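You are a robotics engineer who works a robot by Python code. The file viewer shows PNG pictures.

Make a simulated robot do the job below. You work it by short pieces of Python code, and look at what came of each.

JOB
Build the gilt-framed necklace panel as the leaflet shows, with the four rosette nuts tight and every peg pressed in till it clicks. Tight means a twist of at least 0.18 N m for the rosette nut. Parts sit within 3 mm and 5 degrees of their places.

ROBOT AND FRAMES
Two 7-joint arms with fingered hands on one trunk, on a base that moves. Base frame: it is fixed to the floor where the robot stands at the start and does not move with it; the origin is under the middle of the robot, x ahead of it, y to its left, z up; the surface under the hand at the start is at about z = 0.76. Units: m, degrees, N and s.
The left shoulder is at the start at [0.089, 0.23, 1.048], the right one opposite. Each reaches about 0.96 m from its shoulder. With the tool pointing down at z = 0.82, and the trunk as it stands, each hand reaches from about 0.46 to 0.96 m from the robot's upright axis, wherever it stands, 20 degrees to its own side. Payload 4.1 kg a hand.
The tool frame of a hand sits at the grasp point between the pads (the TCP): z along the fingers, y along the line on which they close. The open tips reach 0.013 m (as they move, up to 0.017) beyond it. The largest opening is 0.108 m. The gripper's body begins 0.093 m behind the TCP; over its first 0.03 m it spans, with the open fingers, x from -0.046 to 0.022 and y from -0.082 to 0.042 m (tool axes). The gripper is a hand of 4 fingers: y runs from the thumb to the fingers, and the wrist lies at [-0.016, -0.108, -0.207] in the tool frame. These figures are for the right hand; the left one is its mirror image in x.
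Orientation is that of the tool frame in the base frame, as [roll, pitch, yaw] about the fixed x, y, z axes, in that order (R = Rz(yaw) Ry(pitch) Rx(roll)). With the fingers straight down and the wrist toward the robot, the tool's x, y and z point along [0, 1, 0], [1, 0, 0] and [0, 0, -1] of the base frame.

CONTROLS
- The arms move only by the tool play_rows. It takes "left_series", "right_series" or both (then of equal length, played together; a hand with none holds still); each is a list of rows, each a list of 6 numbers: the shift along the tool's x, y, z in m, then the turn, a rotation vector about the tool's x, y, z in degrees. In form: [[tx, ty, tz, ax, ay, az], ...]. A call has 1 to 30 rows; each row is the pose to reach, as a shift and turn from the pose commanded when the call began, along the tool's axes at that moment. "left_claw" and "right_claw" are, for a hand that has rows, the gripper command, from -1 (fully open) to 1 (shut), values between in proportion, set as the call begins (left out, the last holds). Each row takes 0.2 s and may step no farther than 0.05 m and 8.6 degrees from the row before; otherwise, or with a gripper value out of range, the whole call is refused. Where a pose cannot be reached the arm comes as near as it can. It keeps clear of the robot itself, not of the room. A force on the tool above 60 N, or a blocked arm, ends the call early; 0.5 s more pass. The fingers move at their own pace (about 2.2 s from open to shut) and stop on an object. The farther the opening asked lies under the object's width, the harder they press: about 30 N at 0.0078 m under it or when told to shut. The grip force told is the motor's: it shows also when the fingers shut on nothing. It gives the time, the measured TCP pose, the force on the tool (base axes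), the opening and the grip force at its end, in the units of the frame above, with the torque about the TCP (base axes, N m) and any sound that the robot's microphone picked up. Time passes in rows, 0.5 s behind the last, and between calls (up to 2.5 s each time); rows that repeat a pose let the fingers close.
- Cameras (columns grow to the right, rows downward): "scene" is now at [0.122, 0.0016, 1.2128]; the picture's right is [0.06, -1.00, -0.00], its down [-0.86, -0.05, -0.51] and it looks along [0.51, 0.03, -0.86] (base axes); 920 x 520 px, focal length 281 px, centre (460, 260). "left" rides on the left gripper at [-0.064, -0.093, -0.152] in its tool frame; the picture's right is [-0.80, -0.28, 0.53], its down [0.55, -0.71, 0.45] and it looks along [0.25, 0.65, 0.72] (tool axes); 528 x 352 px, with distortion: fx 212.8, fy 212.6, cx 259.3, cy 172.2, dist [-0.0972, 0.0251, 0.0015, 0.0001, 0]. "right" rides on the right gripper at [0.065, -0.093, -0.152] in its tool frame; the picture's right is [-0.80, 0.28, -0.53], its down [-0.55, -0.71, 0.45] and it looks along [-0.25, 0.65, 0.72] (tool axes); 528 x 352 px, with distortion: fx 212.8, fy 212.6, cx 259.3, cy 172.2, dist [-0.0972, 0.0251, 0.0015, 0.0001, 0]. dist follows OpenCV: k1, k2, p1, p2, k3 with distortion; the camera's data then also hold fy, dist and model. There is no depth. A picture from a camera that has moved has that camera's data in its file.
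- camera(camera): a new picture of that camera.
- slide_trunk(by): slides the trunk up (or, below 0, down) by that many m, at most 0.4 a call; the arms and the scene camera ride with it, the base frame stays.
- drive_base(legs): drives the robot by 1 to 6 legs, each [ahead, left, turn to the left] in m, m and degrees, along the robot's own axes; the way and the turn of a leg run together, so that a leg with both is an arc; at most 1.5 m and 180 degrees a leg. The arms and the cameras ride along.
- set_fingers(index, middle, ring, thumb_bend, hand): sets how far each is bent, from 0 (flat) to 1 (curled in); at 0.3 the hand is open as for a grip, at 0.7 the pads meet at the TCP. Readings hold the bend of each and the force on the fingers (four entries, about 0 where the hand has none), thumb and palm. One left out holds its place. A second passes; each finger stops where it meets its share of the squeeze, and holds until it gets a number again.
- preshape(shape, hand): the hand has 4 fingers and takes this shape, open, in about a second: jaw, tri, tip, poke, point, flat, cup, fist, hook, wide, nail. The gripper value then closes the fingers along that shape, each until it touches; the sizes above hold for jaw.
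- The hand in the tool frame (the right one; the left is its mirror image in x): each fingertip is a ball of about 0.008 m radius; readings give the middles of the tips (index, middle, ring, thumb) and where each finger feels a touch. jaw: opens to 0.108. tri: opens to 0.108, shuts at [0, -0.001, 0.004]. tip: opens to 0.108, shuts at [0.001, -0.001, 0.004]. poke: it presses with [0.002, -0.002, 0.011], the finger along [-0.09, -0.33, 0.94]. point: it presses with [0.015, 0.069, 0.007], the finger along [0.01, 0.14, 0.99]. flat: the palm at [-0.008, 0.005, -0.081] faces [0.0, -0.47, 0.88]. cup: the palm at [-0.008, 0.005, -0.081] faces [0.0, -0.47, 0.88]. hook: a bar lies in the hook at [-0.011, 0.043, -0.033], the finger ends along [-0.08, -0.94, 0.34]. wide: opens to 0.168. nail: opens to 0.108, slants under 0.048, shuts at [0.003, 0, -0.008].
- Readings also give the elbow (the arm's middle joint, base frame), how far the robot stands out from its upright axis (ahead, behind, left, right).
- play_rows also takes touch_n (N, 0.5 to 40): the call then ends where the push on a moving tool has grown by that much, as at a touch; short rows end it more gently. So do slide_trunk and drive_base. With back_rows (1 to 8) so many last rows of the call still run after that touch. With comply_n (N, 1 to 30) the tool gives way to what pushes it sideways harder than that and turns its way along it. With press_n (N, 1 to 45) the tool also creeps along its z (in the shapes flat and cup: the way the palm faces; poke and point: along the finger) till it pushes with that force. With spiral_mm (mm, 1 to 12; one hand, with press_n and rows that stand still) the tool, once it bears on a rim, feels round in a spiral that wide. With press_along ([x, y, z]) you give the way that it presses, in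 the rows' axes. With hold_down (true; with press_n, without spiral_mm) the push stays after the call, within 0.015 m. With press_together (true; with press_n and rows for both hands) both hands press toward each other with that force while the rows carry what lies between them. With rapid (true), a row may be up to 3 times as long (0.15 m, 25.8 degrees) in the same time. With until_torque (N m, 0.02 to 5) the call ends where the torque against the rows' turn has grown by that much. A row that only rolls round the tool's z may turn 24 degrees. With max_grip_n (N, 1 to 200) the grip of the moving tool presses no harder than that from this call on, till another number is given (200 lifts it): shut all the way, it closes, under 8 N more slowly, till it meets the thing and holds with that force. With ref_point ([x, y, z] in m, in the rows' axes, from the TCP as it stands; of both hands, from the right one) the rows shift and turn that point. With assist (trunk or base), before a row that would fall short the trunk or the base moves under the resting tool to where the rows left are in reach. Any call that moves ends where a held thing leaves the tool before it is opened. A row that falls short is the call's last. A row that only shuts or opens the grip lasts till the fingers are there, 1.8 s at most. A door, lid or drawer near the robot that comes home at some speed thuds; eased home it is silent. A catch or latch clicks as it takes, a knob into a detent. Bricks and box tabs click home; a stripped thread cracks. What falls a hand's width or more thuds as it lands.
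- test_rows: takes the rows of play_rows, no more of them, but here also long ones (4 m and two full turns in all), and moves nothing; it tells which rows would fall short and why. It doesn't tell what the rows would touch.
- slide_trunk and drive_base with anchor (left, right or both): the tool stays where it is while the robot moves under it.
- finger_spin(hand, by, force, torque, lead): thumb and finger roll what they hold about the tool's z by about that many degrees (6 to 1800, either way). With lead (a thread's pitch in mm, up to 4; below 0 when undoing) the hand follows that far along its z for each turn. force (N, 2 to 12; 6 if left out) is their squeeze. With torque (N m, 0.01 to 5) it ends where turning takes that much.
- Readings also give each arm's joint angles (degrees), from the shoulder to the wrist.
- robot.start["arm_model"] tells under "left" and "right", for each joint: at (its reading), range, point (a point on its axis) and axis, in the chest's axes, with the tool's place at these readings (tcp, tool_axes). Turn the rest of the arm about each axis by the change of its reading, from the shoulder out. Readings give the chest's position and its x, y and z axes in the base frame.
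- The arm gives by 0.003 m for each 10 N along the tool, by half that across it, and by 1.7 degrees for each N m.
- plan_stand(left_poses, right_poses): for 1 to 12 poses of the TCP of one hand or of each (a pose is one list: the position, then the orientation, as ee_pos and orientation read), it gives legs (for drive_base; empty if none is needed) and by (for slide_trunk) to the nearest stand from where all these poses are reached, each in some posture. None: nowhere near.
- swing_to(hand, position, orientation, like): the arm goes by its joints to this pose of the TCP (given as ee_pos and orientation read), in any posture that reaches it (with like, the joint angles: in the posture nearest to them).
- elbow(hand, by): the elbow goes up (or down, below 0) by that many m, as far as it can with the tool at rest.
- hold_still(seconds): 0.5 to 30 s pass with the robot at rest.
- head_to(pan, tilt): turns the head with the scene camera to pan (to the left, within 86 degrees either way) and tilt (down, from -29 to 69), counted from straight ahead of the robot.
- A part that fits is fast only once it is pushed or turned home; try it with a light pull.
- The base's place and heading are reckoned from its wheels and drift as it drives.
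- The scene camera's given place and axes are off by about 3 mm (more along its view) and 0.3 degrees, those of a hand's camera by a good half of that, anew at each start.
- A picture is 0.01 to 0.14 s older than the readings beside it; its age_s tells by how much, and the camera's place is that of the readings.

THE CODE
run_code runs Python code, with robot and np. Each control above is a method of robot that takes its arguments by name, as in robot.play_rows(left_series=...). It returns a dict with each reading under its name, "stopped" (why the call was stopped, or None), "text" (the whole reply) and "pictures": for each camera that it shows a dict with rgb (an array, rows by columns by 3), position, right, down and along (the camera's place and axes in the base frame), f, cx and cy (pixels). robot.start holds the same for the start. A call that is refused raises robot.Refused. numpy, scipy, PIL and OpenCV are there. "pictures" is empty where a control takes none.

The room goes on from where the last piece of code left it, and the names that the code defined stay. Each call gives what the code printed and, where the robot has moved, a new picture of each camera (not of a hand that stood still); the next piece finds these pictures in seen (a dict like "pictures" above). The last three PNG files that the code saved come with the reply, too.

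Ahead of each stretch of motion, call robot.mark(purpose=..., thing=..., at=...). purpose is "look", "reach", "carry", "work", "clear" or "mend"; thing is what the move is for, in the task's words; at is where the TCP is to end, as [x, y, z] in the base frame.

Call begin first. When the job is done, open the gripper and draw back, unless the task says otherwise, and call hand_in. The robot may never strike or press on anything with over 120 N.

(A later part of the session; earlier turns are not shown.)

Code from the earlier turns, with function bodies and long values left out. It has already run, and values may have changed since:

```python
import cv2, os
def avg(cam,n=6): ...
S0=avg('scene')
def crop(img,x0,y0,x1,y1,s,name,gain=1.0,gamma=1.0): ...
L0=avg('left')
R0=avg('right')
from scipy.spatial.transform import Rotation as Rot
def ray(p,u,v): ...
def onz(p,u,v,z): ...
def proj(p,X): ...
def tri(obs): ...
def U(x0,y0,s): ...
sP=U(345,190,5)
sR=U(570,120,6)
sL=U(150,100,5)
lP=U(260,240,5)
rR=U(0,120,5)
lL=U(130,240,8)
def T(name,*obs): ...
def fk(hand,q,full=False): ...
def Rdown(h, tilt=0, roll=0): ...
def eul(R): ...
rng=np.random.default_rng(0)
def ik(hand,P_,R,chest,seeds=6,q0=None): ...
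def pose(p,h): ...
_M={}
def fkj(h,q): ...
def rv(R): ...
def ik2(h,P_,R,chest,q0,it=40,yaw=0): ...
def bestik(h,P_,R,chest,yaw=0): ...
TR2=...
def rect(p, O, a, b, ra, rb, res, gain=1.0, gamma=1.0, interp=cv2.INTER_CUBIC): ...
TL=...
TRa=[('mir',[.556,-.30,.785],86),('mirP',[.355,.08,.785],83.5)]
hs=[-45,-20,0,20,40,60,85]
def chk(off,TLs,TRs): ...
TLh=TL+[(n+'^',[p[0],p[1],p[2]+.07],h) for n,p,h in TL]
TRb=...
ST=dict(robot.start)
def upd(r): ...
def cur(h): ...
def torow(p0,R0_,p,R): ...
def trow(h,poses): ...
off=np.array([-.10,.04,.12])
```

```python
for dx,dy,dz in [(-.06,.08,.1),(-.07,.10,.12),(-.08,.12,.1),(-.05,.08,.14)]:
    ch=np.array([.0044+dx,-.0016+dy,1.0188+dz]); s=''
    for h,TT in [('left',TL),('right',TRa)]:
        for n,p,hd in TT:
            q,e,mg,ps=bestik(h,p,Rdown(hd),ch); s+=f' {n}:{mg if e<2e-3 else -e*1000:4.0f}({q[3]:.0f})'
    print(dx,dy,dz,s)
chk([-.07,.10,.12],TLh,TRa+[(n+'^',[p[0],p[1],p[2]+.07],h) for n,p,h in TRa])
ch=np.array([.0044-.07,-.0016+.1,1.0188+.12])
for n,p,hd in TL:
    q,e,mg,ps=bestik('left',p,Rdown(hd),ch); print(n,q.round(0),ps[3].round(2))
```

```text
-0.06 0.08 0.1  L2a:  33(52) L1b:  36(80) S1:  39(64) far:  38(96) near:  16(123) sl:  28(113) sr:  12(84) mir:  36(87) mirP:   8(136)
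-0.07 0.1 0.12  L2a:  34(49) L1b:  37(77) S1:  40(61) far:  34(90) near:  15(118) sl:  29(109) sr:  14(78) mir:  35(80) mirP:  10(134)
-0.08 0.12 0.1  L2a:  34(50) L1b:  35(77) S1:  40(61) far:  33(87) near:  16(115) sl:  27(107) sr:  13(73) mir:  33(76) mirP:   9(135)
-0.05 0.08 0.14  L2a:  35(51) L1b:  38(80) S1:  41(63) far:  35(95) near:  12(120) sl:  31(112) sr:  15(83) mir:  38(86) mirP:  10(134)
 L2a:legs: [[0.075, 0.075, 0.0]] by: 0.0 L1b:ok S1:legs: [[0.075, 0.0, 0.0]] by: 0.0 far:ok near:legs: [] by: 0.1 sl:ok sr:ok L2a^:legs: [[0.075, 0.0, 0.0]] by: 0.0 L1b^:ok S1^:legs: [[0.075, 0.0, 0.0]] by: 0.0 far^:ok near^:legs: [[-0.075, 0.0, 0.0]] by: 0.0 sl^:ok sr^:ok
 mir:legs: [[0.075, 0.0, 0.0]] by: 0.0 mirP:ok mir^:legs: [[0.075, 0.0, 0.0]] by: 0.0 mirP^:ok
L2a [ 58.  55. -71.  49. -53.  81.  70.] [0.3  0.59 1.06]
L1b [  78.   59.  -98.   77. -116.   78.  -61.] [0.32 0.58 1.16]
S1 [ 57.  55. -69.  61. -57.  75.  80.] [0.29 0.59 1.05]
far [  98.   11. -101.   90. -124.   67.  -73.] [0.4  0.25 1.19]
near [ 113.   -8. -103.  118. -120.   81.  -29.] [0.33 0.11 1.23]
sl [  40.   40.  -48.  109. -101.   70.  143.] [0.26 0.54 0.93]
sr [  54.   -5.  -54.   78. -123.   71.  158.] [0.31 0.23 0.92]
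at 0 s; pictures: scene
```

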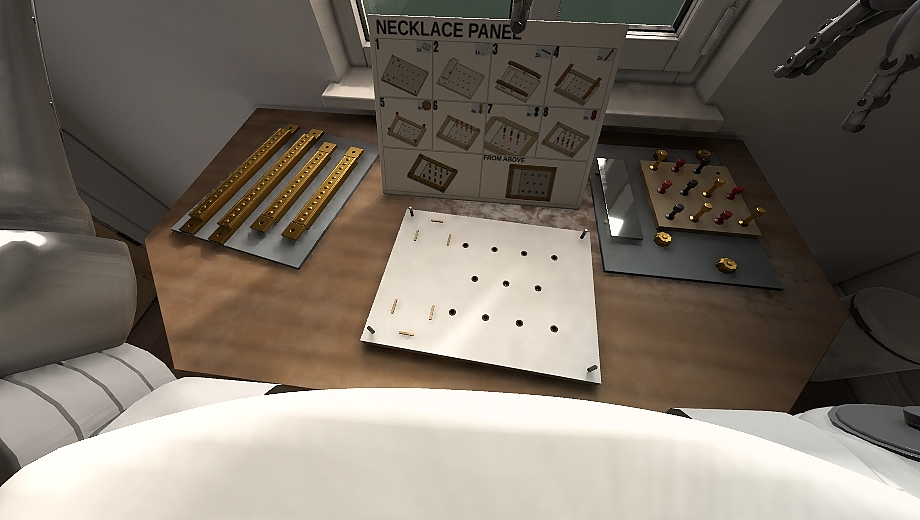

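```python
def ikplain(h,P_,R,chest,q0,it=25,yaw=0):
    m=_M[h]; q=np.array(q0,float); Rz=Rot.from_euler('z',yaw,degrees=True).as_matrix(); Pc=Rz.T@(np.array(P_)-chest); R=Rz.T@R
    for i in range(it):
        p,r,ps,J=fkj(h,q); e=np.r_[Pc-p,0.3*rv(R@r.T)]; n=np.linalg.norm(e)
        if n<3e-4: break
        dq=J.T@np.linalg.solve(J@J.T+2e-4*np.eye(6),e*min(1,0.2/n))
        q=np.clip(q+np.degrees(np.clip(dq,-.6,.6)),m['lo'],m['hi'])
    return q,n,(Rz@ps.T).T+chest
def fam(h,p,hd,ch,N=120):
    m=_M[h]; out=[]
    for i in range(N):
        q,e,ps=ikplain(h,p,Rdown(hd),ch,m['lo']+(m['hi']-m['lo'])*rng.uniform(.05,.95,7))
        if e<1e-3: out.append(np.r_[q,ps[3]])
    return np.array(out)
ch=np.array([.0044-.08,-.0016+.08,1.0188+.12])
for n,p,hd in TL+[('L2b',[.576,.444,.78],75.2),('S1b',[.558,.378,.78],75.2),('slb',[.361,.132,.79],83.5),('srb',[.324,-.195,.79],83.5)]:
    F=fam('left',p,hd,ch); print(n,len(F))
    if len(F):
      for sg in (1,-1):
        G=F[np.sign(F[:,5])==sg]
        if len(G):
            G=G[np.argsort(G[:,6])]
            for g in G[np.unique(np.linspace(0,len(G)-1,5).astype(int))]: print('   ',g[:7].round(0),g[7:].round(2))
```

```text
L2a 48
    [ 86.  12. 130.  67.  94. 103.  12.] [0.39 0.32 1.11]
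    [ 77.   7. 111.  66. 111. 114.  15.] [0.38 0.3  1.05]
    [  72.   56. -109.   47.  -23.   74.   57.] [0.31 0.55 1.12]
    [ 60.  54. -75.  43. -50.  83.  65.] [0.3  0.56 1.06]
    [ 48.  43. -23.  39. -95. 101.  70.] [0.29 0.53 0.99]
    [  89.   19.  147.   40.  -99.  -95. -144.] [0.39 0.35 1.13]
    [  75.    9.   94.   43.  -47. -114. -139.] [0.38 0.32 1.05]
    [ 66.  58. -75.  64. 129. -76. -96.] [0.3  0.57 1.11]
    [  44.   35.   -6.   66.   75. -111.  -87.] [0.28 0.5  0.95]
    [ 46.  45. -26.  66.  93. -99. -86.] [0.28 0.54 0.99]
L1b 57
    [  33.   13.   20.   90.  150.  104. -132.] [0.24 0.39 0.85]
    [  43.   49.  -30.   80. -157.  103.  -90.] [0.25 0.56 0.98]
    [  46.   52.  -36.   79. -151.  101.  -86.] [0.26 0.57 1.  ]
    [  71.   60.  -85.   75. -122.   82.  -68.] [0.3  0.57 1.13]
    [ 101.   46. -147.   72.  -85.   50.  -60.] [0.35 0.46 1.25]
    [ 72. -17.  91.  73. -89. -56.  40.] [0.33 0.16 1.  ]
    [ 45.  -7.  39.  74. -56. -84.  50.] [0.28 0.25 0.88]
    [  34.   13.    3.   79.  -25. -102.   68.] [0.25 0.38 0.85]
    [  42.   50.  -48.   91.   30. -104.  112.] [0.25 0.56 0.97]
    [  82.   60. -113.   96.   62.  -74.  140.] [0.31 0.56 1.18]
S1 46
    [ 92.   3. 135.  79.  93.  99.   9.] [0.39 0.25 1.13]
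    [  92.   51. -147.   69.   10.   58.   44.] [0.34 0.5  1.2 ]
    [ 64.  57. -86.  58. -43.  71.  72.] [0.3  0.57 1.09]
    [ 53.  52. -57.  55. -65.  82.  79.] [0.28 0.56 1.03]
    [ 44.  42. -26.  54. -91.  97.  81.] [0.27 0.53 0.97]
    [  88.    2.  124.   54.  -75. -103. -147.] [0.39 0.25 1.11]
    [ 68.  59. -78.  77. 128. -67. -86.] [0.3  0.57 1.12]
    [  39.   29.   -4.   78.   73. -113.  -78.] [0.27 0.47 0.91]
    [ 45.  48. -33.  79.  98. -91. -76.] [0.27 0.55 0.99]
    [ 42.  41. -22.  79.  89. -99. -75.] [0.26 0.53 0.95]
far 60
    [  19.  -23.  -20.  106.  154.   94. -169.] [0.12 0.15 0.82]
    [  52.    9.  -51.   98. -164.   98. -119.] [0.32 0.31 0.92]
    [  62.   14.  -62.   97. -153.   93. -106.] [0.35 0.32 0.98]
    [  81.   17.  -82.   94. -137.   81.  -88.] [0.39 0.3  1.09]
    [ 113.    7. -119.   91. -115.   49.  -62.] [0.36 0.18 1.27]
    [ 20. -23. -38.  95. -28. -93.  32.] [0.12 0.14 0.82]
    [  42.    3.  -62.  102.    5. -101.   69.] [0.26 0.28 0.86]
    [ 64.  15. -82. 107.  26. -93.  96.] [0.35 0.32 0.98]
    [ 75.  18. -93. 109.  34. -86. 108.] [0.38 0.32 1.05]
    [ 115.    7. -132.  110.   45.  -48.  148.] [0.36 0.18 1.28]
near 27
    [ -13.  -14.  -55.  138.  139.  103. -165.] [-0.07  0.2   0.78]
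    [   3.   -7.  -57.  137.  147.  115. -152.] [0.03 0.24 0.76]
    [  77.    4.  -87.  124. -140.  112.  -58.] [0.37 0.23 1.04]
    [  89.    2.  -94.  123. -132.  102.  -46.] [0.37 0.19 1.11]
    [ 123.  -10. -108.  120. -118.   71.  -22.] [0.29 0.07 1.27]
    [ 134.  -13. -124.  138.   44.  -62. -172.] [0.25 0.04 1.31]
    [ 151.  -20. -127.  137.   37.  -46. -156.] [ 0.16 -0.01  1.34]
    [ -10.  -15.  -72.  122.  -47. -104.   37.] [-0.06  0.19  0.78]
    [   2.   -9.  -76.  123.  -38. -113.   48.] [0.01 0.23 0.77]
    [ 113.   -4. -119.  139.   46.  -82.  172.] [0.34 0.12 1.24]
sl 50
    [ 110.   38. -129.  123.  164.    1.  -76.] [0.36 0.39 1.3 ]
    [  96.   48. -133.  119.   -6.    3.   75.] [0.35 0.48 1.23]
    [  86.   52. -114.  110.  -59.   19.  125.] [0.34 0.51 1.18]
    [  77.   54. -101.  109.  -72.   28.  135.] [0.33 0.53 1.14]
    [ 50.  49. -62. 108. -91.  57. 141.] [0.28 0.55 1.  ]
    [ 116.   27. -146.  108. -117.  -22. -151.] [0.36 0.31 1.32]
    [ 110.   37. -130.  116. -164.   -5. -108.] [0.36 0.38 1.3 ]
    [  21.   19.  -27.  129.   62. -103.  -30.] [0.17 0.42 0.81]
    [ 32.  38. -43. 130.  70. -80. -21.] [0.22 0.52 0.89]
    [  97.   49. -132.  125.   23.   -2.   47.] [0.35 0.48 1.23]
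sr 48
    [ 122.   -6. -118.   93.  164.    2.  -40.] [0.3  0.09 1.28]
    [ 123.   -6. -119.   95.  158.    4.  -33.] [0.3  0.09 1.28]
    [  29.  -23.  -26.   84. -155.   95.  132.] [0.16 0.14 0.84]
    [  51.   -4.  -51.   80. -124.   74.  155.] [0.29 0.22 0.9 ]
    [ 84.   6. -90.  78. -88.  36. 168.] [0.38 0.23 1.09]
    [ 136.  -21. -141.   77.  -98.  -30. -116.] [0.22 0.01 1.29]
    [ 30. -20. -46.  95.  30. -94. -25.] [0.17 0.15 0.84]
    [ 54.   0. -67. 100.  52. -70.   1.] [0.31 0.24 0.92]
    [ 80.   8. -91. 101.  61. -41.  22.] [0.38 0.25 1.07]
    [ 107.    3. -123.   92.    6.   -0.  101.] [0.36 0.17 1.22]
L2b 58
    [ 101.  -17.  138.  103.   88.   27. -167.] [0.34 0.11 1.15]
    [  32.   22.    1.   94.  164.  115. -115.] [0.23 0.44 0.86]
    [  55.   53.  -55.   83. -140.  102.  -70.] [0.29 0.56 1.05]
    [  64.   56.  -70.   82. -131.   95.  -64.] [0.3  0.56 1.09]
    [  98.   47. -132.   79.  -96.   62.  -51.] [0.36 0.47 1.24]
    [ 54. -23.  58.  79. -74. -74.  47.] [0.27 0.15 0.92]
    [ 39. -11.  26.  81. -54. -92.  55.] [0.25 0.23 0.86]
    [  33.    4.    4.   83.  -34. -105.   67.] [0.23 0.32 0.84]
    [  44.   47.  -52.   97.   31. -111.  120.] [0.26 0.55 0.97]
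    [ 105.   43. -147.  102.   77.  -54.  157.] [0.36 0.43 1.27]
S1b 39
    [  34.  -15.   27.  104.  123.   99. -142.] [0.21 0.21 0.84]
    [  67.   51.  -74.   86. -128.   99.  -56.] [0.32 0.53 1.09]
    [  76.   51.  -89.   85. -120.   92.  -51.] [0.34 0.52 1.13]
    [ 104.   37. -141.   83.  -87.   58.  -43.] [0.37 0.4  1.26]
    [ 103.   38. -138.   83.  -90.   61.  -43.] [0.37 0.41 1.26]
    [ 40. -21.  29.  84. -64. -90.  56.] [0.22 0.17 0.87]
    [  34.  -11.   12.   85.  -51. -101.   62.] [0.22 0.23 0.84]
    [  51.   46.  -63.  103.   40. -113.  134.] [0.29 0.53 0.99]
    [  64.   52.  -83.  105.   53. -102.  145.] [0.31 0.54 1.07]
    [ 108.   35. -147.  106.   81.  -54.  164.] [0.37 0.38 1.28]
slb 23
    [  77.   23.  -86.  100. -106.  115.   -3.] [0.39 0.34 1.07]
    [  77.   23.  -86.  100. -106.  115.   -3.] [0.39 0.34 1.07]
    [  81.   23.  -91.  100. -101.  110.   -2.] [0.39 0.34 1.1 ]
    [ 86.  22. -97. 100. -97. 104.  -1.] [0.4  0.32 1.13]
    [  99.   19. -111.   99.  -86.   88.   -0.] [0.39 0.28 1.2 ]
    [ 113.   13. -122.  122.  101.  -70. -161.] [0.37 0.22 1.28]
    [  77.   24.  -90.  123.   83. -115. -159.] [0.39 0.36 1.08]
    [  77.   24.  -90.  123.   83. -115. -159.] [0.39 0.36 1.08]
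    [  82.   24.  -94.  123.   86. -109. -159.] [0.39 0.35 1.11]
    [  88.   24. -100.  123.   89. -102. -158.] [0.4  0.33 1.15]
srb 0
at 0 s; pictures: none, as the robot has not moved
```

```python
for off in [np.array([-.09,.06,.12]),np.array([-.08,.07,.15])]:
    print(off)
    A=lambda x,y,z,h:(np.array([x,y,z])-off,Rdown(h))
    print(trow('left',[A(.50,.40,1.05,50),A(.594,.512,.88,75.2),A(.594,.512,.775,75.2),A(.594,.512,.86,75.2),A(.40,.33,.88,50),A(.27,.12,.87,10),A(.223,-.018,.83,-6.5),A(.223,-.018,.79,-6.5),A(.223,-.018,.88,-6.5)])['text'])
    print(trow('right',[A(.556,-.30,.9,86),A(.556,-.30,.785,86),A(.556,-.30,.84,86),A(.42,-.2,.85,85),A(.355,.08,.83,83.5),A(.355,.08,.785,83.5)])['text'])
    ch=np.array([.0044,-.0016,1.0188])+off
    print(ik2('left',[.576,.444,.78],Rdown(-104.8),ch,[66,58,-75,64,129,-76,-96])[:3])
```

```text
[-0.09  0.06  0.12]
every row is in reach
left fingertips at the last pose, as now bent (base frame): [[0.371, -0.093, 0.757], [0.374, -0.074, 0.757], [0.377, -0.056, 0.761], [0.252, -0.063, 0.759]]
every row is in reach
right fingertips at the last pose, as now bent (base frame): [[0.442, 0.081, 0.66], [0.461, 0.08, 0.66], [0.479, 0.078, 0.664], [0.445, -0.042, 0.662]]
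(array([ 57.2244,  53.0675, -52.1776,  58.5107, 112.8574, -87.7373, -93.6793]), np.float64(3.925231146709438e-16), np.float64(27.26272123478863))
[-0.08  0.07  0.15]
every row is in reach
left fingertips at the last pose, as now bent (base frame): [[0.361, -0.103, 0.727], [0.364, -0.084, 0.727], [0.367, -0.066, 0.731], [0.242, -0.073, 0.729]]
every row is in reach
right fingertips at the last pose, as now bent (base frame): [[0.433, 0.071, 0.63], [0.452, 0.069, 0.63], [0.469, 0.067, 0.634], [0.435, -0.052, 0.632]]
(array([ 54.1714,  52.3074, -51.7971,  60.803 , 111.4446, -84.9762, -93.3344]), np.float64(1.3597399555105182e-16), np.float64(30.02375779693952))
at 0 s; pictures: scene
```

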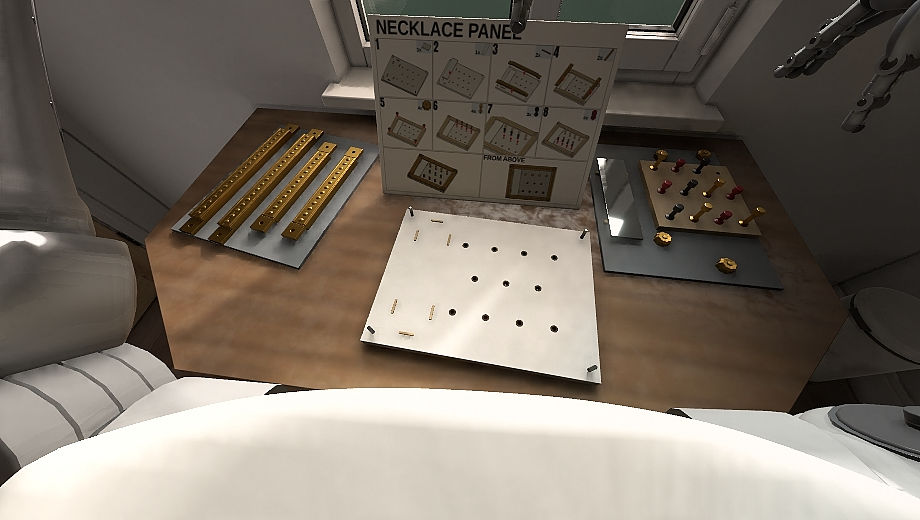

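```python
PICS={'S0':dict(S0,cam='scene',stand=0),'L0':dict(L0,cam='left',stand=0),'R0':dict(R0,cam='right',stand=0)}
STAND=0
def snap(name,cam,n=4):
    q=avg(cam,n); q['cam']=cam; q['stand']=STAND
    if cam!='scene': q['tcp']=cur(cam)
    PICS[name]=q; return q
def brief(r,hs=('left','right')):
    s=f"t={r.get('time_s')} stopped={r.get('stopped')}"
    for h in hs:
        s+=f"\n {h}: p={r[h+'_ee_pos']} o={r[h+'_orientation']} F={r[h+'_contact_force']} T={r[h+'_wrist_torque']} w={r[h+'_width']} g={r[h+'_finger_force']} q={r[h+'_joint angles']}"
    for k in r:
        if 'sound' in k or 'heard' in k: s+=f"\n {k}: {r[k]}"
    print(s)
robot.mark(purpose='reach',thing='mirror strip (stand where panel and trays are in reach)',at=[0.42,-0.37,1.14])
r=upd(robot.slide_trunk(by=0.13)); brief(r)
S1=snap('S1','scene');L1=snap('L1','left');R1=snap('R1','right')
r=upd(robot.drive_base(legs=[[-0.09,0.06,0]])); print(r['text'])
STAND=1
S2=snap('S2','scene');L2=snap('L2','left');R2=snap('R2','right')
```

```text
t=2.1 stopped=None
 left: p=[0.5487, -0.0436, 1.2207] o=[-179.9, -0.1, 90.1] F=[-0.2, -0.2, 0.8] T=[-0.02, 0.02, 0.02] w=0.1077 g=0.1 q=[116.4, 41.1, -68.4, 91.3, -95.0, 94.4, -104.6]
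 right: p=[0.5136, -0.4283, 1.1403] o=[-179.8, -0.1, 90.0] F=[0.4, 0.5, -0.3] T=[-0.02, 0.0, 0.02] w=0.1078 g=0.1 q=[29.3, 82.3, 9.6, 129.1, 82.0, -97.4, 45.2]
time_s: 4.0
left_ee_pos: [0.4588, 0.0165, 1.2203]
left_orientation: [-179.9, -0.1, 90.2]
left_contact_force: [-0.3, -0.1, -0.3]
left_wrist_torque: [0.0, 0.03, 0.02]
left_width: 0.1077
left_finger_force: 0.0
left_shape: jaw
left_bend: [0.3, 0.3, 0.3, 0.3]
left_finger forces: [0.0, 0.0, 0.0, 0.1, 0.0, 0.0]
left_fingertips: [[-0.0089, 0.0608, 0.0039], [0.0094, 0.0627, 0.0037], [0.0274, 0.0622, -0.0002], [0.0071, -0.0608, 0.002]]
left_joint angles: [116.5, 41.0, -68.4, 91.2, -95.0, 94.4, -104.6]
left_elbow: [0.3188, 0.3613, 1.38]
right_ee_pos: [0.4239, -0.3686, 1.1413]
right_orientation: [-179.8, -0.1, 90.1]
right_contact_force: [0.3, 0.0, 0.1]
right_wrist_torque: [-0.02, 0.02, 0.0]
right_width: 0.1078
right_finger_force: 0.1
right_shape: jaw
right_bend: [0.3, 0.3, 0.3, 0.3]
right_finger forces: [0.1, 0.0, 0.0, 0.1, 0.1, 0.0]
right_fingertips: [[0.0092, 0.0611, 0.0037], [-0.01, 0.062, 0.0042], [-0.0282, 0.0618, 0.0003], [-0.0065, -0.0614, 0.0013]]
right_joint angles: [29.4, 82.4, 9.5, 129.1, 82.0, -97.4, 45.3]
right_elbow: [0.0928, -0.5512, 1.1401]
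trunk travel left (down, up): [-0.656, 0.284]
robot x, y, heading: [-0.0893, 0.0621, -0.1]
stands out: [0.63, 0.289, 0.364, 0.69]
chest position: [-0.0851, 0.057, 1.1478]
chest axes: [[1.0, 0.0015, -0.0041], [-0.0015, 1.0, 0.0021], [0.0041, -0.0021, 1.0]]
head pan, tilt: [3.2, 58.9]
at 4 s; pictures: scene, right, left
```

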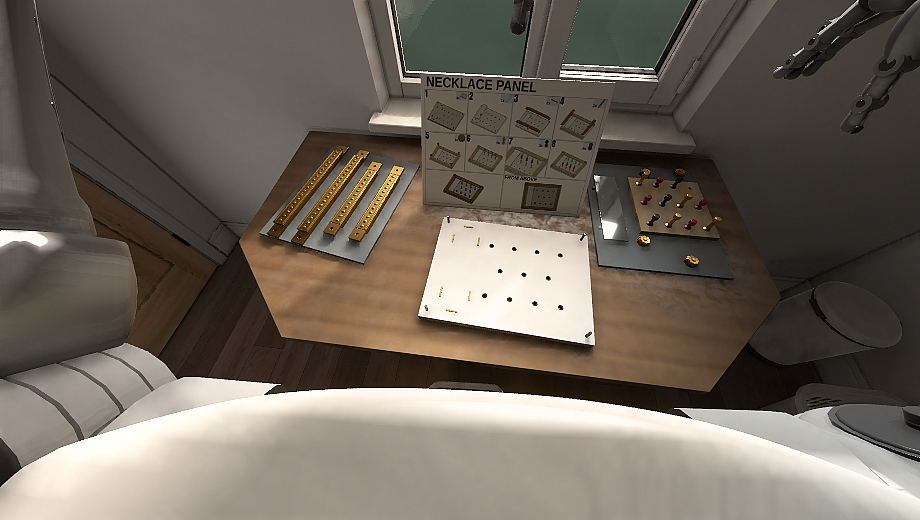

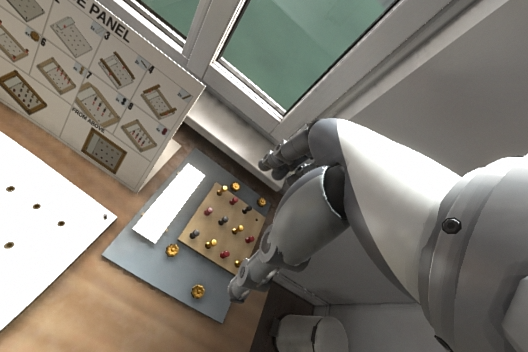

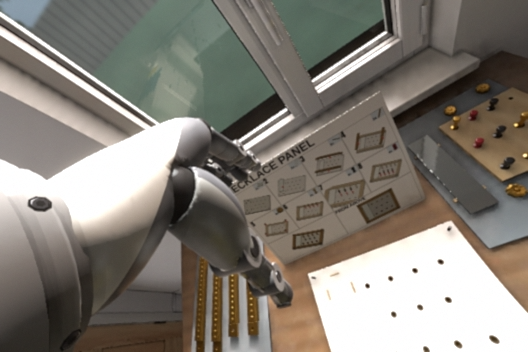

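```python
def Rz(d): return Rot.from_euler('z',d,degrees=True).as_matrix()
# panel model: local (a,b): a to the right, b away from the robot ; world = c + Rz(yaw)@[b,-a,h]
def holes_model(pitch=.054,a0=.0324,row=.0664):
    H={}
    for i in range(4): H[f'h{i+1}']=(a0+(i-1.5)*pitch,row); H[f'n{i+1}']=(a0+(i-1.5)*pitch,-row)
    for i in range(3): H[f'm{i+1}']=(a0+(i-1)*pitch,0)
    return H
PAN=np.array([.3424,-.0314,.778,-6.47])
def pw(a,b,h=0,pan=None):
    pan=PAN if pan is None else pan
    return pan[:3]+Rz(pan[3])@np.array([b,-a,h])
def blob(p,X,rad,search=.012,dark=True,thr=0.35):
    uv=proj(p,X); H,Wd=p['rgb'].shape[:2]
    if (X-p['position'])@p['along']<0.03: return None
    sc_=p['f']/((X-p['position'])@p['along']); rp=rad*sc_; sp=search*sc_
    w=int(rp*2+sp+3); u0,v0=int(round(uv[0])),int(round(uv[1]))
    if not(rp+3<uv[0]<Wd-rp-3 and rp+3<uv[1]<H-rp-3): return None
    x0,y0=max(0,u0-w),max(0,v0-w)
    g=p['rgb'][y0:v0+w+1,x0:u0+w+1].astype(float).mean(2)
    bg=np.percentile(g,60); m=(g<bg*0.6).astype(np.uint8)
    n,lab,stt,cen=cv2.connectedComponentsWithStats(m)
    best=None
    for i in range(1,n):
        d=np.linalg.norm(cen[i]+[x0,y0]-uv); a=stt[i,4]
        x,y,ww,hh=stt[i,:4]
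        if x==0 or y==0 or x+ww==g.shape[1] or y+hh==g.shape[0]: continue
        if d<sp+1 and .3*np.pi*rp**2<a<2.2*np.pi*rp**2+3 and(best is None or d<best[0]): best=(d,i)
    if best is None: return None
    mk=cv2.dilate((lab==best[1]).astype(np.uint8),np.ones((3,3),np.uint8))
    wgt=np.clip((bg*.9-g)/(bg*.45),0,1)*mk
    yy,xx=np.mgrid[:g.shape[0],:g.shape[1]]
    return np.array([(wgt*xx).sum()/wgt.sum()+x0,(wgt*yy).sum()/wgt.sum()+y0])
OBS=[]  # (pic, landmark, u, v, sigma)
def findholes(name,skip=(),pic=None,search=.012):
    global OBS
    OBS=[o for o in OBS if not(o[0]==name and o[1] in holes_model())]
    p=pic or PICS[name]; n=[]
    for k,ab in holes_model().items():
        if k in skip: continue
        uv=blob(p,pw(*ab),.006,search)
        if uv is not None: OBS.append((name,k,uv[0],uv[1],.2)); n.append(k)
    print(name,n)
for k in PICS: findholes(k)
for k in PICS:
    e=[proj(PICS[k],pw(*holes_model()[o[1]]))-o[2:4] for o in OBS if o[0]==k]
    if e: print(k,np.mean(e,0),np.std(e,0))
crop(R2['rgb'],0,120,290,352,5,'a.png'); crop(L2['rgb'],290,60,528,352,4,'b.png'); crop(S2['rgb'],580,150,750,290,8,'c.png')
```

```text
S0 ['h1', 'n1', 'h2', 'n2', 'h3', 'n3', 'h4', 'n4', 'm1', 'm2', 'm3']
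L0 ['h2', 'h3', 'h4']
R0 []
S1 ['h1', 'n1', 'h2', 'n2', 'h3', 'n3', 'h4', 'n4', 'm1', 'm2', 'm3']
L1 ['h1', 'h2', 'h3', 'h4']
R1 []
S2 ['h1', 'n1', 'h2', 'n2', 'h3', 'n3', 'h4', 'n4', 'm1', 'm2', 'm3']
L2 ['h1', 'h2', 'h3', 'n3', 'h4', 'n4', 'm1', 'm2', 'm3']
R2 ['h2', 'h3', 'h4', 'm3']
S0 [-0.1265  0.5262] [0.1534 0.1051]
L0 [ 2.8216 -2.4004] [0.1566 0.3946]
S1 [-0.4474  0.3329] [0.1234 0.1261]
L1 [ 2.1774 -1.8237] [0.0922 0.3072]
S2 [-0.5222  0.7101] [0.1664 0.1441]
L2 [ 2.488  -2.0704] [0.3364 0.3008]
R2 [2.3995 1.1422] [0.1796 0.0545]
at 4 s; pictures: a.png, b.png, c.png
```

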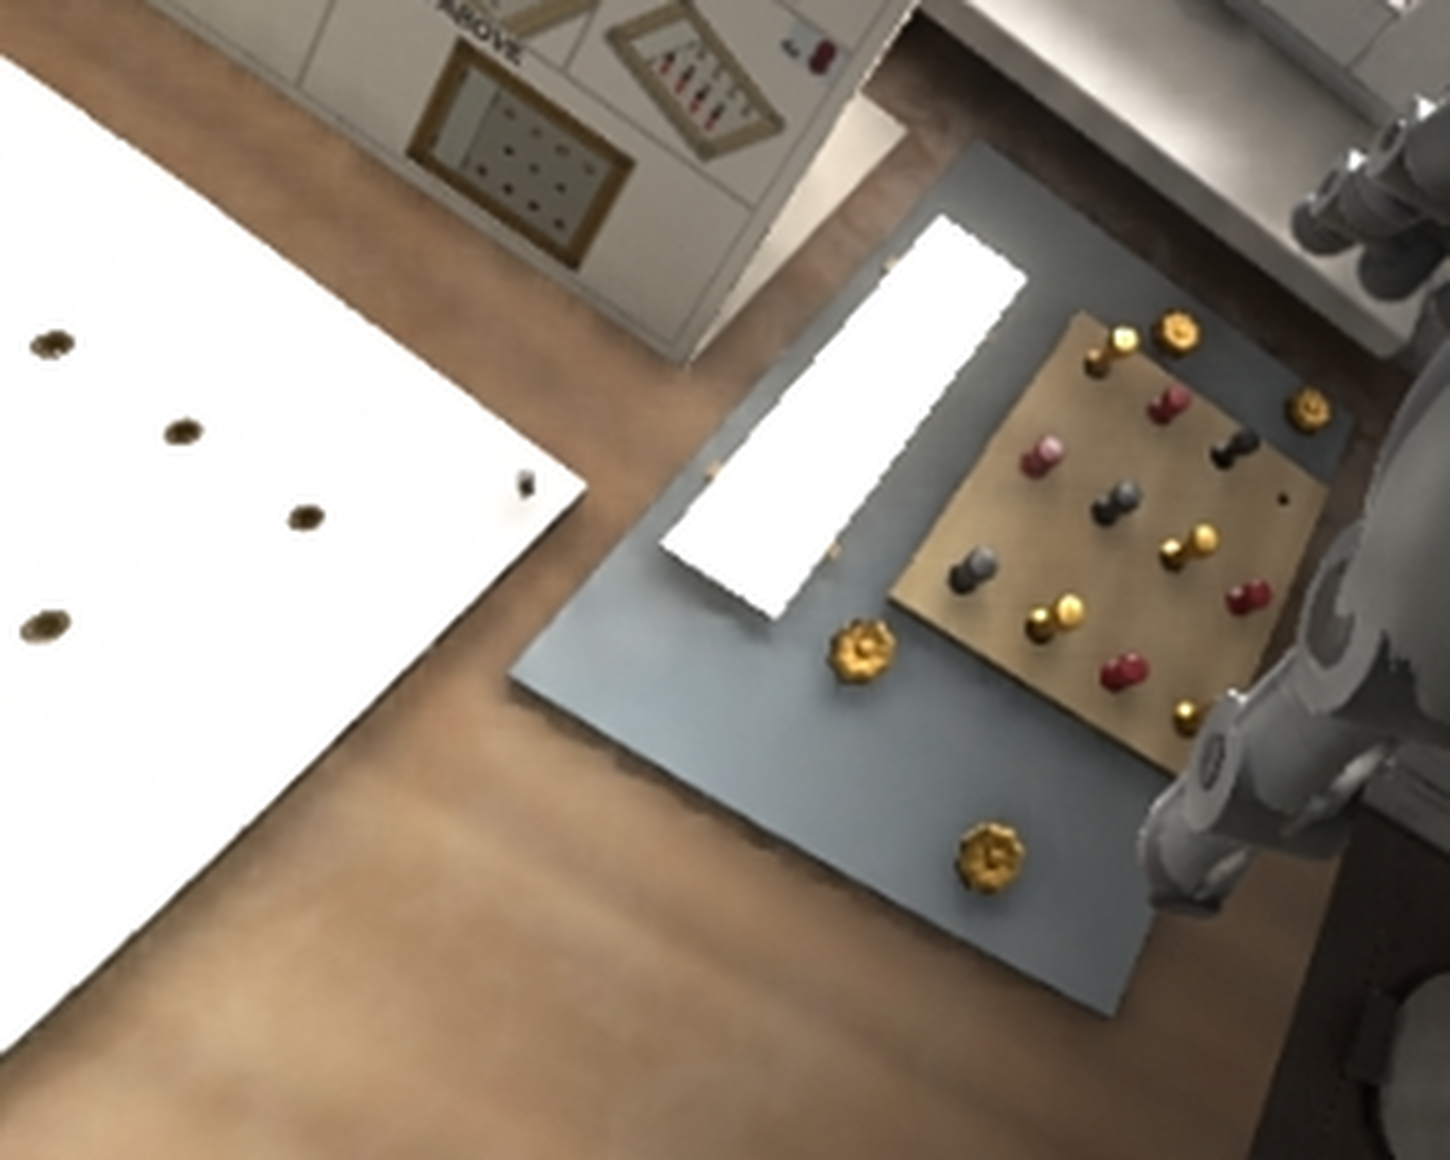

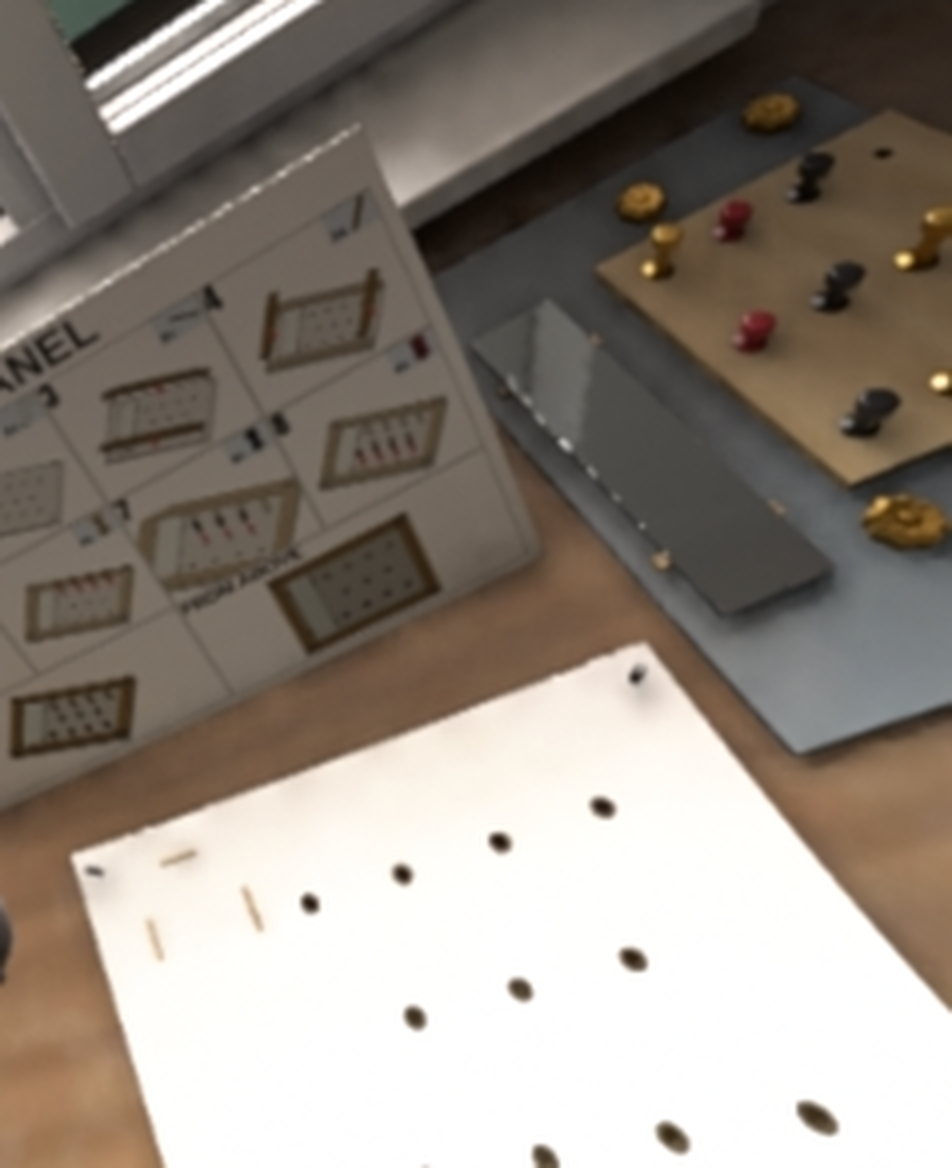

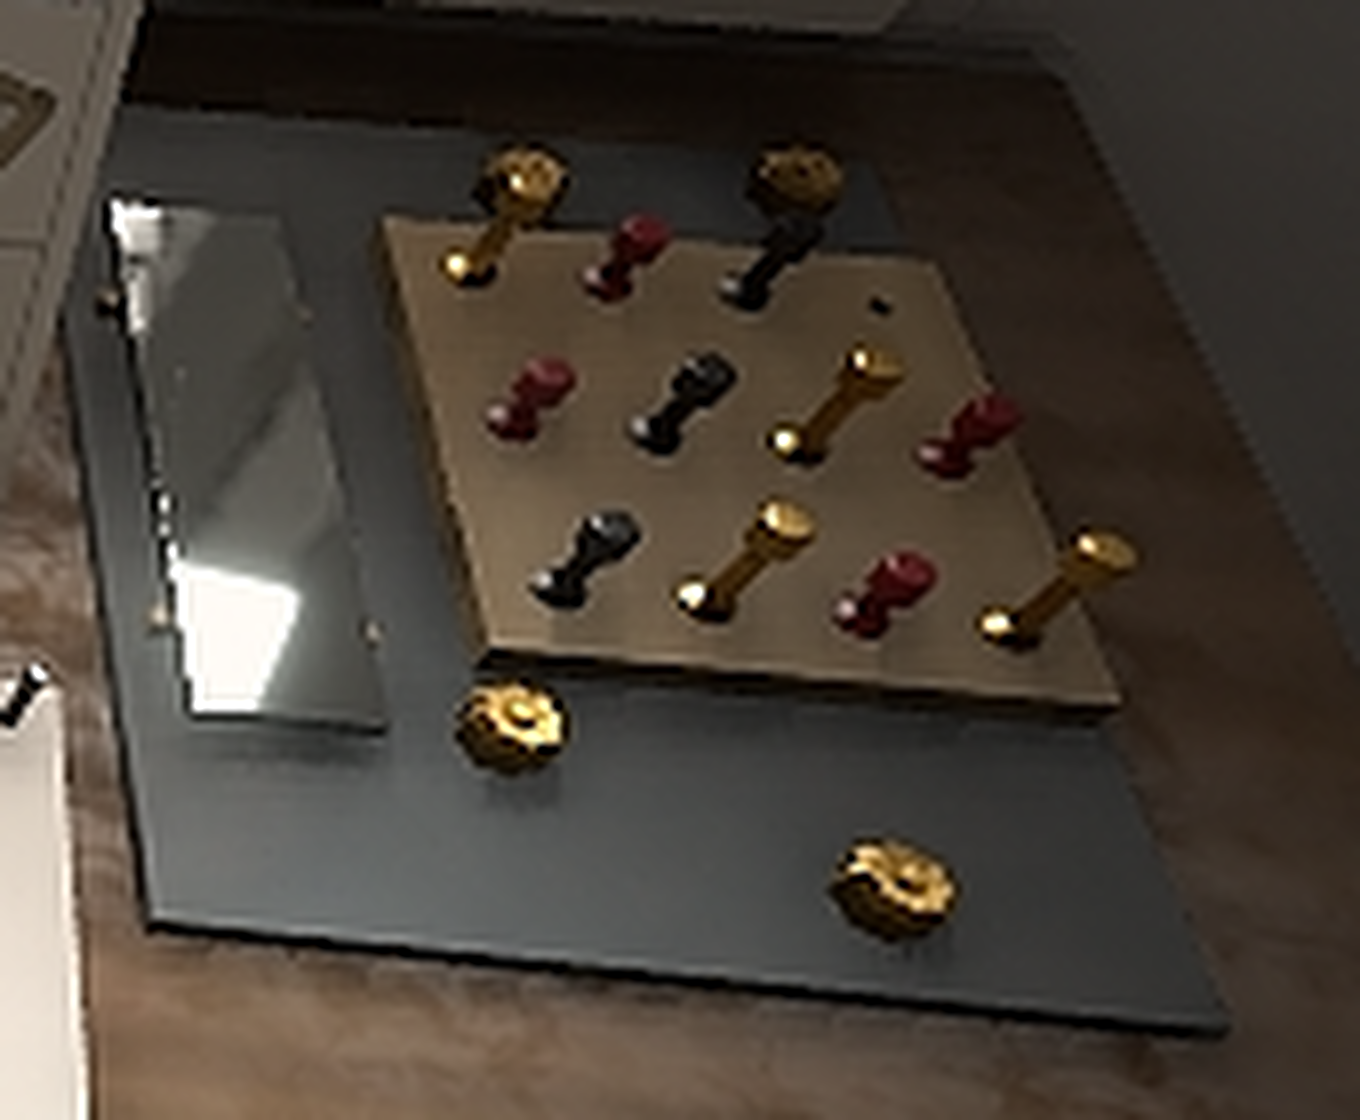

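```python
def add(name,Uf,d,s=.5):
    global OBS
    OBS=[o for o in OBS if not(o[0]==name and o[1] in d)]
    for k,xy in d.items(): OBS.append((name,k,*Uf(*xy),s))
add('S0',sR,dict(mirNL=(246,695),mirNR=(437,709),mirFL=(162,229),mirFR=(325,239),nut1=(565,697),nut2=(952,857),nut4=(808,198),eh=(888,319),trayNL=(208,903),bNL=(532,637),bNR=(1150,690),bFL=(420,241),g00=(562,198),r01=(670,247),k02=(816,245),r10=(588,376),k11=(742,372),g12=(907,364),r13=(1016,409),k20=(657,519),g21=(830,512),r22=(947,560),g23=(1146,541)))
add('S0',sP,dict(cFL=(310,97),cFR=(1222,212),cNR=(1280,962),cNL=(78,746)))
add('S0',sL,dict(L1n=(201,626),L1f=(701,141),L2n=(346,673),L2f=(822,167),S1n=(554,614),S1f=(885,235),S2n=(711,652),S2f=(1017,260)))
add('R0',rR,dict(mirNL=(305,602),mirNR=(482,711),mirFL=(795,131),mirFR=(911,215),nut1=(627,755),nut2=(820,1078),nut3=(1128,292),nut4=(1305,398),eh=(1267,522),bNL=(677,673),bNR=(1150,948),bFL=(992,265),g00=(1041,300),r01=(1121,382),k02=(1217,442),r10=(930,454),k11=(1041,521),g12=(1152,584),r13=(1232,660),k20=(812,625),g21=(941,698),r22=(1042,779),cFR=(180,511)))
add('L0',lP,dict(cFL=(92,413),cFR=(1070,128)))
add('L0',lL,dict(L1f=(298,229),L2f=(415,206),S1f=(513,308)))
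add('R2',rR,dict(mirNL=(661,544),mirNR=(775,617),mirFL=(943,214),mirFR=(1027,275),nut1=(866,648),nut2=(996,857),nut3=(1181,329),nut4=(1311,407),eh=(1283,498),bNL=(890,596),bFL=(1083,310),g00=(1125,339),r10=(1049,448),k11=(1128,492),g12=(1204,538),k20=(984,560),g21=(1070,609),cFR=(586,485),trayNL=(511,673),trayNR=(1112,1015)))
add('L2',U(290,60,4),dict(mirNL=(727,609),mirNR=(831,566),mirFR=(547,299),nut1=(909,514),nut3=(642,197),nut4=(772,108),eh=(883,153),bNL=(851,481),bFL=(597,266),cFR=(645,643),cFL=(72,854),trayNL=(800,751),g00=(666,233),k20=(881,399)))
add('S2',U(580,150,8),dict(mirNL=(191,712),mirNR=(385,724),mirFL=(112,201),mirFR=(276,209),nut1=(521,710),nut2=(905,873),eh=(880,305),trayNL=(152,917),trayNR=(1228,1023),bNL=(492,648),bNR=(1119,702),bFL=(387,218),g12=(876,361),k20=(615,526),g21=(788,520),g23=(1106,551)))
LM={}; MOUNT={c:np.zeros(8) for c in['scene','left','right']}; PN={}; SO={}; PM=np.array([.054,.0324,.0664])
PANS={0:PAN.copy()}; EPOCH=0
for p in PICS.values(): p.setdefault('epoch',0)
def cpic(p,mo=None,pn=None,so=None):
    if mo is None: mo=MOUNT[p['cam']]
    C=np.array([p['right'],p['down'],p['along']]).T
    if '_C' not in p:
        u,_,vt=np.linalg.svd(C); p['_C']=u@vt
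    C=p['_C']; pos=p['position']+C@mo[:3]; C=C@cv2.Rodrigues(np.array(mo[3:6]))[0]
    if pn is not None:
        Rn=cv2.Rodrigues(np.array(pn[3:6]))[0]; piv=p['tcp'][0] if 'tcp' in p else p['position']
        pos=piv+Rn@(pos-piv)+pn[:3]; C=Rn@C
    if so is not None:
        Rs=cv2.Rodrigues(np.array([0,0,so[2]]))[0]; pos=Rs@pos+[so[0],so[1],0]; C=Rs@C
    q=dict(p); q.update(position=pos,right=C[:,0],down=C[:,1],along=C[:,2],cx=p['cx']+mo[6],cy=p['cy']+mo[7]); return q
def CP(name):
    p=PICS[name]; return cpic(p,None,PN.get(name),SO.get(p['stand']) if p['stand']!=STAND else None)
ZG=[['mirNL','mirNR','mirFL','mirFR'],['nut1','nut2','nut3','nut4'],['eh','bNL','bNR','bFL'],['g00','g12','g21','g23'],['r01','r10','r13','r22'],['k02','k11','k20'],['L1n','L1f','L2n','L2f'],['S1n','S1f','S2n','S2f'],['trayNL','trayNR']]
DIST=[('L1n','L1f',.330,.0005),('L2n','L2f',.330,.0005),('S1n','S1f',.240,.0005),('S2n','S2f',.240,.0005)]
PLOC={'cFL':[-.18,.135,0],'cFR':[.18,.135,0],'cNR':[.18,-.135,0],'cNL':[-.18,-.135,0]}  # panel-fixed extra landmarks (free, weak prior)
PLOC0={k:np.array(v,float) for k,v in PLOC.items()}; PSIG={k:[.002,.002,.0002] for k in PLOC}
from scipy.sparse import lil_matrix
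def BA(verbose=True,sp=.0007,sr=np.radians(.08)):
    global PAN,PM
    names=sorted({o[0] for o in OBS}); HM=holes_model()
    lms=sorted({o[1] for o in OBS if o[1] not in HM and o[1] not in PLOC}); pls=sorted({o[1] for o in OBS if o[1] in PLOC})
    for k in lms:
        if k not in LM:
            ob=[(CP(o[0]),o[2],o[3]) for o in OBS if o[1]==k]
            LM[k]=onz(*ob[0],.78)
    stands=sorted({PICS[n]['stand'] for n in names}-{STAND}); eps=sorted({PICS[n]['epoch'] for n in names})
    x=[];ix={}
    def reg(k,v): ix[k]=slice(len(x),len(x)+len(v)); x.extend(v)
    for c in MOUNT: reg(('m',c),MOUNT[c])
    for n in names: reg(('p',n),PN.get(n,np.zeros(6)))
    for s in stands: reg(('s',s),SO.get(s,np.zeros(3)))
    for e in eps: reg(('e',e),PANS.get(e,PAN))
    reg('pm',PM)
    for k in lms: reg(('l',k),LM[k])
    for k in pls: reg(('q',k),PLOC[k])
    byp={n:[o for o in OBS if o[0]==n] for n in names}
    def res(x,dep=None):
        out=[]; D=[]
        def put(r,*keys):
            r=np.ravel(r); out.append(r)
            if dep is not None: D.append((len(r),keys))
        HM=holes_model(*x[ix['pm']])
        for n in names:
            p=PICS[n]; q=cpic(p,x[ix['m',p['cam']]],x[ix['p',n]],x[ix['s',p['stand']]] if p['stand']!=STAND else None)
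            pan=x[ix['e',p['epoch']]]; c_,s_=np.cos(np.radians(pan[3])),np.sin(np.radians(pan[3]))
            def W_(a,b,h=0): return (pan[0]+c_*b+s_*a,pan[1]+s_*b-c_*a,pan[2]+h)
            X=np.array([W_(*HM[o[1]]) if o[1] in HM else W_(*x[ix['q',o[1]]]) if o[1] in PLOC else x[ix['l',o[1]]] for o in byp[n]])
            E=(proj(q,X)-np.array([o[2:4] for o in byp[n]]))/np.array([o[4] for o in byp[n]])[:,None]
            base=[('m',p['cam']),('p',n)]+([('s',p['stand'])] if p['stand']!=STAND else [])
            if dep is None: out.append(E.ravel())
            else:
                for o,e in zip(byp[n],E): put(e,*base,*([('e',p['epoch']),'pm'] if o[1] in HM else [('e',p['epoch']),('q',o[1])] if o[1] in PLOC else [('l',o[1])]))
            put(x[ix['p',n]]/np.array([sp]*3+[sr]*3),('p',n))
        for c in MOUNT:
            s=[.003,.003,.005]+[np.radians(.3)]*3 if c=='scene' else [.0018,.0018,.003]+[np.radians(.18)]*3
            put((x[ix['m',c]]-np.r_[np.zeros(6),-.25,-.25])/np.array(s+[.4,.4]),('m',c))
        for s in stands: put(x[ix['s',s]]/[.005,.005,.008],('s',s))
        for e0,e1 in zip(eps,eps[1:]): put((x[ix['e',e1]]-x[ix['e',e0]])/[.003,.003,.0001,1.],('e',e0),('e',e1))
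        put((x[ix['pm']]-[.0543,.0325,.0666])/[.0005,.001,.0006],'pm')
        for k in pls: put((x[ix['q',k]]-PLOC0[k])/PSIG[k],('q',k))
        for g in ZG:
            g=[k for k in g if k in lms]
            for a,b in zip(g,g[1:]): put((x[ix['l',a]][2]-x[ix['l',b]][2])/.0003,('l',a),('l',b))
        for a,b,d,s in DIST:
            if a in lms and b in lms: put((np.linalg.norm(x[ix['l',a]]-x[ix['l',b]])-d)/s,('l',a),('l',b))
        for k in lms: put((x[ix['l',k]][2]-.785)/.05,('l',k))
        return D if dep is not None else np.concatenate(out)
    x=np.array(x,float); D=res(x,1); Sp=lil_matrix((sum(d[0] for d in D),len(x)),dtype=int); i=0
    for n_,keys in D:
        for k in keys: Sp[i:i+n_,ix[k]]=1
        i+=n_
    from scipy.optimize._numdiff import approx_derivative,group_columns
    grp=group_columns(Sp)
    for it in range(6):
        r=res(x); J=approx_derivative(res,x,method='2-point',abs_step=1e-7,f0=r,sparsity=(Sp,grp)).toarray()
        w=1/np.sqrt(np.sqrt(1+(r/2.5)**2)); Hn=(J*w[:,None]).T@(J*w[:,None])
        x=x-np.linalg.solve(Hn,(J*w[:,None]).T@(r*w))
    r=res(x); sd=np.sqrt(np.diag(np.linalg.inv(Hn)))
    for c in MOUNT: MOUNT[c]=x[ix['m',c]].copy()
    for n in names: PN[n]=x[ix['p',n]].copy()
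    for s in stands: SO[s]=x[ix['s',s]].copy()
    for e in eps: PANS[e]=x[ix['e',e]].copy()
    PAN=PANS[eps[-1]].copy(); PM=x[ix['pm']].copy()
    for k in lms: LM[k]=x[ix['l',k]].copy()
    for k in pls: PLOC[k]=x[ix['q',k]].copy()
    global SD; SD={k:sd[v] for k,v in ix.items()}
    if verbose:
        print('rms',np.sqrt(np.mean(r**2)),'PAN',PAN,SD['e',eps[-1]],'PM',PM*1000)
        for c in MOUNT: print(c,np.round(MOUNT[c][:3]*1000,1),np.round(np.degrees(MOUNT[c][3:6]),2),MOUNT[c][6:].round(2),'sd',np.round(SD['m',c][:3]*1000,1))
        print('SO',SO)
BA()
for n in PN: print(n,np.round(PN[n][:3]*1000,1),np.round(np.degrees(PN[n][3:]),2))
for k,v in LM.items(): print(k,v,np.round(SD['l',k]*1000,1))
print(PLOC)
```

```text
rms 0.41199111392167687 PAN [ 0.3424 -0.0265  0.778  -6.6664] [0.0019 0.0018 0.0021 0.1357] PM [54.1457 32.7142 66.2361]
scene [-1.4  0.6 -0.8] [ 0.07 -0.39  0.26] [-0.2 -0.2] sd [1.7 1.8 2.1]
left [ 0.5 -1.   0.8] [-0.   -0.05 -0.14] [-0.24 -0.2 ] sd [1.4 1.5 2. ]
right [-0.5  0.1 -1.1] [-0.03  0.02  0.05] [-0.37 -0.32] sd [1.5 1.5 2. ]
SO {0: array([-0.0003, -0.0002,  0.0011])}
L0 [-0.   0.  -0.1] [0.   0.   0.03]
L1 [0.1 0.1 0.1] [ 0.   -0.01 -0.01]
L2 [ 0.  -0.2 -0.1] [-0.01 -0.    0.01]
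R0 [-0.4  0.1 -0.3] [ 0.    0.05 -0.02]
R2 [0.3 0.  0.3] [ 0.   -0.03  0.  ]
S0 [ 0.1 -0.1 -0. ] [ 0.03 -0.01  0.01]
S1 [ 0.1 -0.  -0. ] [-0.01 -0.02  0.01]
S2 [-0.3  0.2  0.1] [ 0.01  0.03 -0.02]
L1f [0.7574 0.4808 0.7731] [3.  3.2 3. ]
L1n [0.4386 0.5658 0.7731] [3.1 3.7 3. ]
L2f [0.7382 0.411  0.7731] [2.8 2.9 2.9]
L2n [0.4192 0.4957 0.7731] [2.9 3.3 3. ]
S1f [0.677  0.3562 0.7812] [2.8 2.9 3. ]
S1n [0.4452 0.4183 0.7812] [2.9 3.2 3. ]
S2f [0.6622 0.2887 0.7812] [2.9 2.7 3. ]
S2n [0.43   0.3493 0.7812] [3.  2.8 3. ]
bFL [ 0.6672 -0.3715  0.7775] [2.6 2.2 2.4]
bNL [ 0.4778 -0.3571  0.7774] [2.1 2.  2.4]
bNR [ 0.465  -0.5408  0.7775] [2.3 2.5 2.4]
eh [ 0.6315 -0.5282  0.7774] [2.6 2.6 2.4]
g00 [ 0.6411 -0.3926  0.8171] [2.5 2.2 2.4]
g12 [ 0.5644 -0.4774  0.8172] [2.4 2.3 2.4]
g21 [ 0.4985 -0.4283  0.8172] [2.2 2.1 2.4]
g23 [ 0.4906 -0.5176  0.8172] [2.5 2.6 2.4]
k02 [ 0.6337 -0.4826  0.8079] [2.7 2.5 2.4]
k11 [ 0.5685 -0.4333  0.808 ] [2.4 2.2 2.4]
k20 [ 0.5016 -0.384   0.808 ] [2.1 2.  2.4]
mirFL [ 0.6704 -0.2761  0.7777] [2.5 2.1 2.3]
mirFR [ 0.6666 -0.3337  0.7777] [2.5 2.1 2.3]
mirNL [ 0.4498 -0.2612  0.7775] [2.  1.8 2.3]
mirNR [ 0.4461 -0.3172  0.7776] [2.  1.9 2.3]
nut1 [ 0.452  -0.3586  0.7789] [2.1 1.9 2.4]
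nut2 [ 0.3987 -0.4532  0.7789] [2.1 2.1 2.4]
nut3 [ 0.6927 -0.4277  0.7789] [2.7 2.4 2.4]
nut4 [ 0.697  -0.5245  0.7788] [2.8 2.6 2.4]
r01 [ 0.6376 -0.4379  0.8019] [2.7 2.4 2.5]
r10 [ 0.5713 -0.3881  0.8019] [2.3 2.1 2.5]
r13 [ 0.5607 -0.523   0.802 ] [2.5 2.5 2.5]
r22 [ 0.494 -0.473  0.802] [2.2 2.3 2.5]
trayNL [ 0.3815 -0.2411  0.764 ] [2.  1.8 2.5]
trayNR [ 0.3615 -0.5388  0.7641] [2.3 2.5 2.5]
{'cFL': array([-0.1802,  0.1351, -0.    ]), 'cFR': array([ 0.1798,  0.135 , -0.    ]), 'cNR': array([ 0.1799, -0.1339,  0.    ]), 'cNL': array([-0.1804, -0.1336,  0.    ])}
at 4 s; pictures: none, as the robot has not moved
```

```python
def T2(name,*obs):
    X,e=tri([(CP(n),*uv) for n,uv in obs]); print(name,X,e); return X
lB=U(290,60,4)
LF_foot=T2('footR',('R0',rR(388,330)),('R2',rR(683,364)),('L2',lB(541,556)),('S0',U(360,0,5)(1100,1044)))
LF_top=T2('topR',('R0',U(0,0,7)(1178,76)),('L2',lB(358,124)),('S0',U(360,0,5)(1345,125)))
print('footL',onz(CP('S0'),*U(360,0,5)(118,968),.76),'topL',onz(CP('S0'),*U(360,0,5)(38,73),LF_top[2]))
crop(S2['rgb'],760,0,920,150,7,'a.png',2.0)
crop(R2['rgb'],215,100,400,315,6,'b.png',1.2)
mc=np.mean([LM[k] for k in['mirNL','mirNR','mirFL','mirFR']],0); d=LM['mirFL']+LM['mirFR']-LM['mirNL']-LM['mirNR']; mh=np.degrees(np.arctan2(d[1],d[0])); print(mc,mh,np.linalg.norm(d)/2,np.linalg.norm(LM['mirFL']-LM['mirFR']+LM['mirNL']-LM['mirNR'])/2)
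for X in (LF_foot,LF_foot+.4*(LF_top-LF_foot),LF_top): print(Rdown(mh+90).T@(X-mc))
```

```text
footR [ 0.5281 -0.218   0.7625] [array([-0.5,  0.4]), array([-0.1,  0.2]), array([ 0.4, -0.8]), array([-0.9, -0.1])]
topR [ 0.6779 -0.2283  1.0224] [array([-0.1,  0.3]), array([ 0.2, -0.1]), array([-0.3, -0.3])]
footL [0.5542 0.2008 0.76  ] topL [0.7067 0.1934 1.0224]
[ 0.5582 -0.297   0.7776] -4.062874386441532 0.22112183001028868 0.05696207690500454
[0.0357 0.0767 0.0151]
[-0.0244  0.0769 -0.0889]
[-0.1145  0.0771 -0.2448]
at 4 s; pictures: a.png, b.png
```

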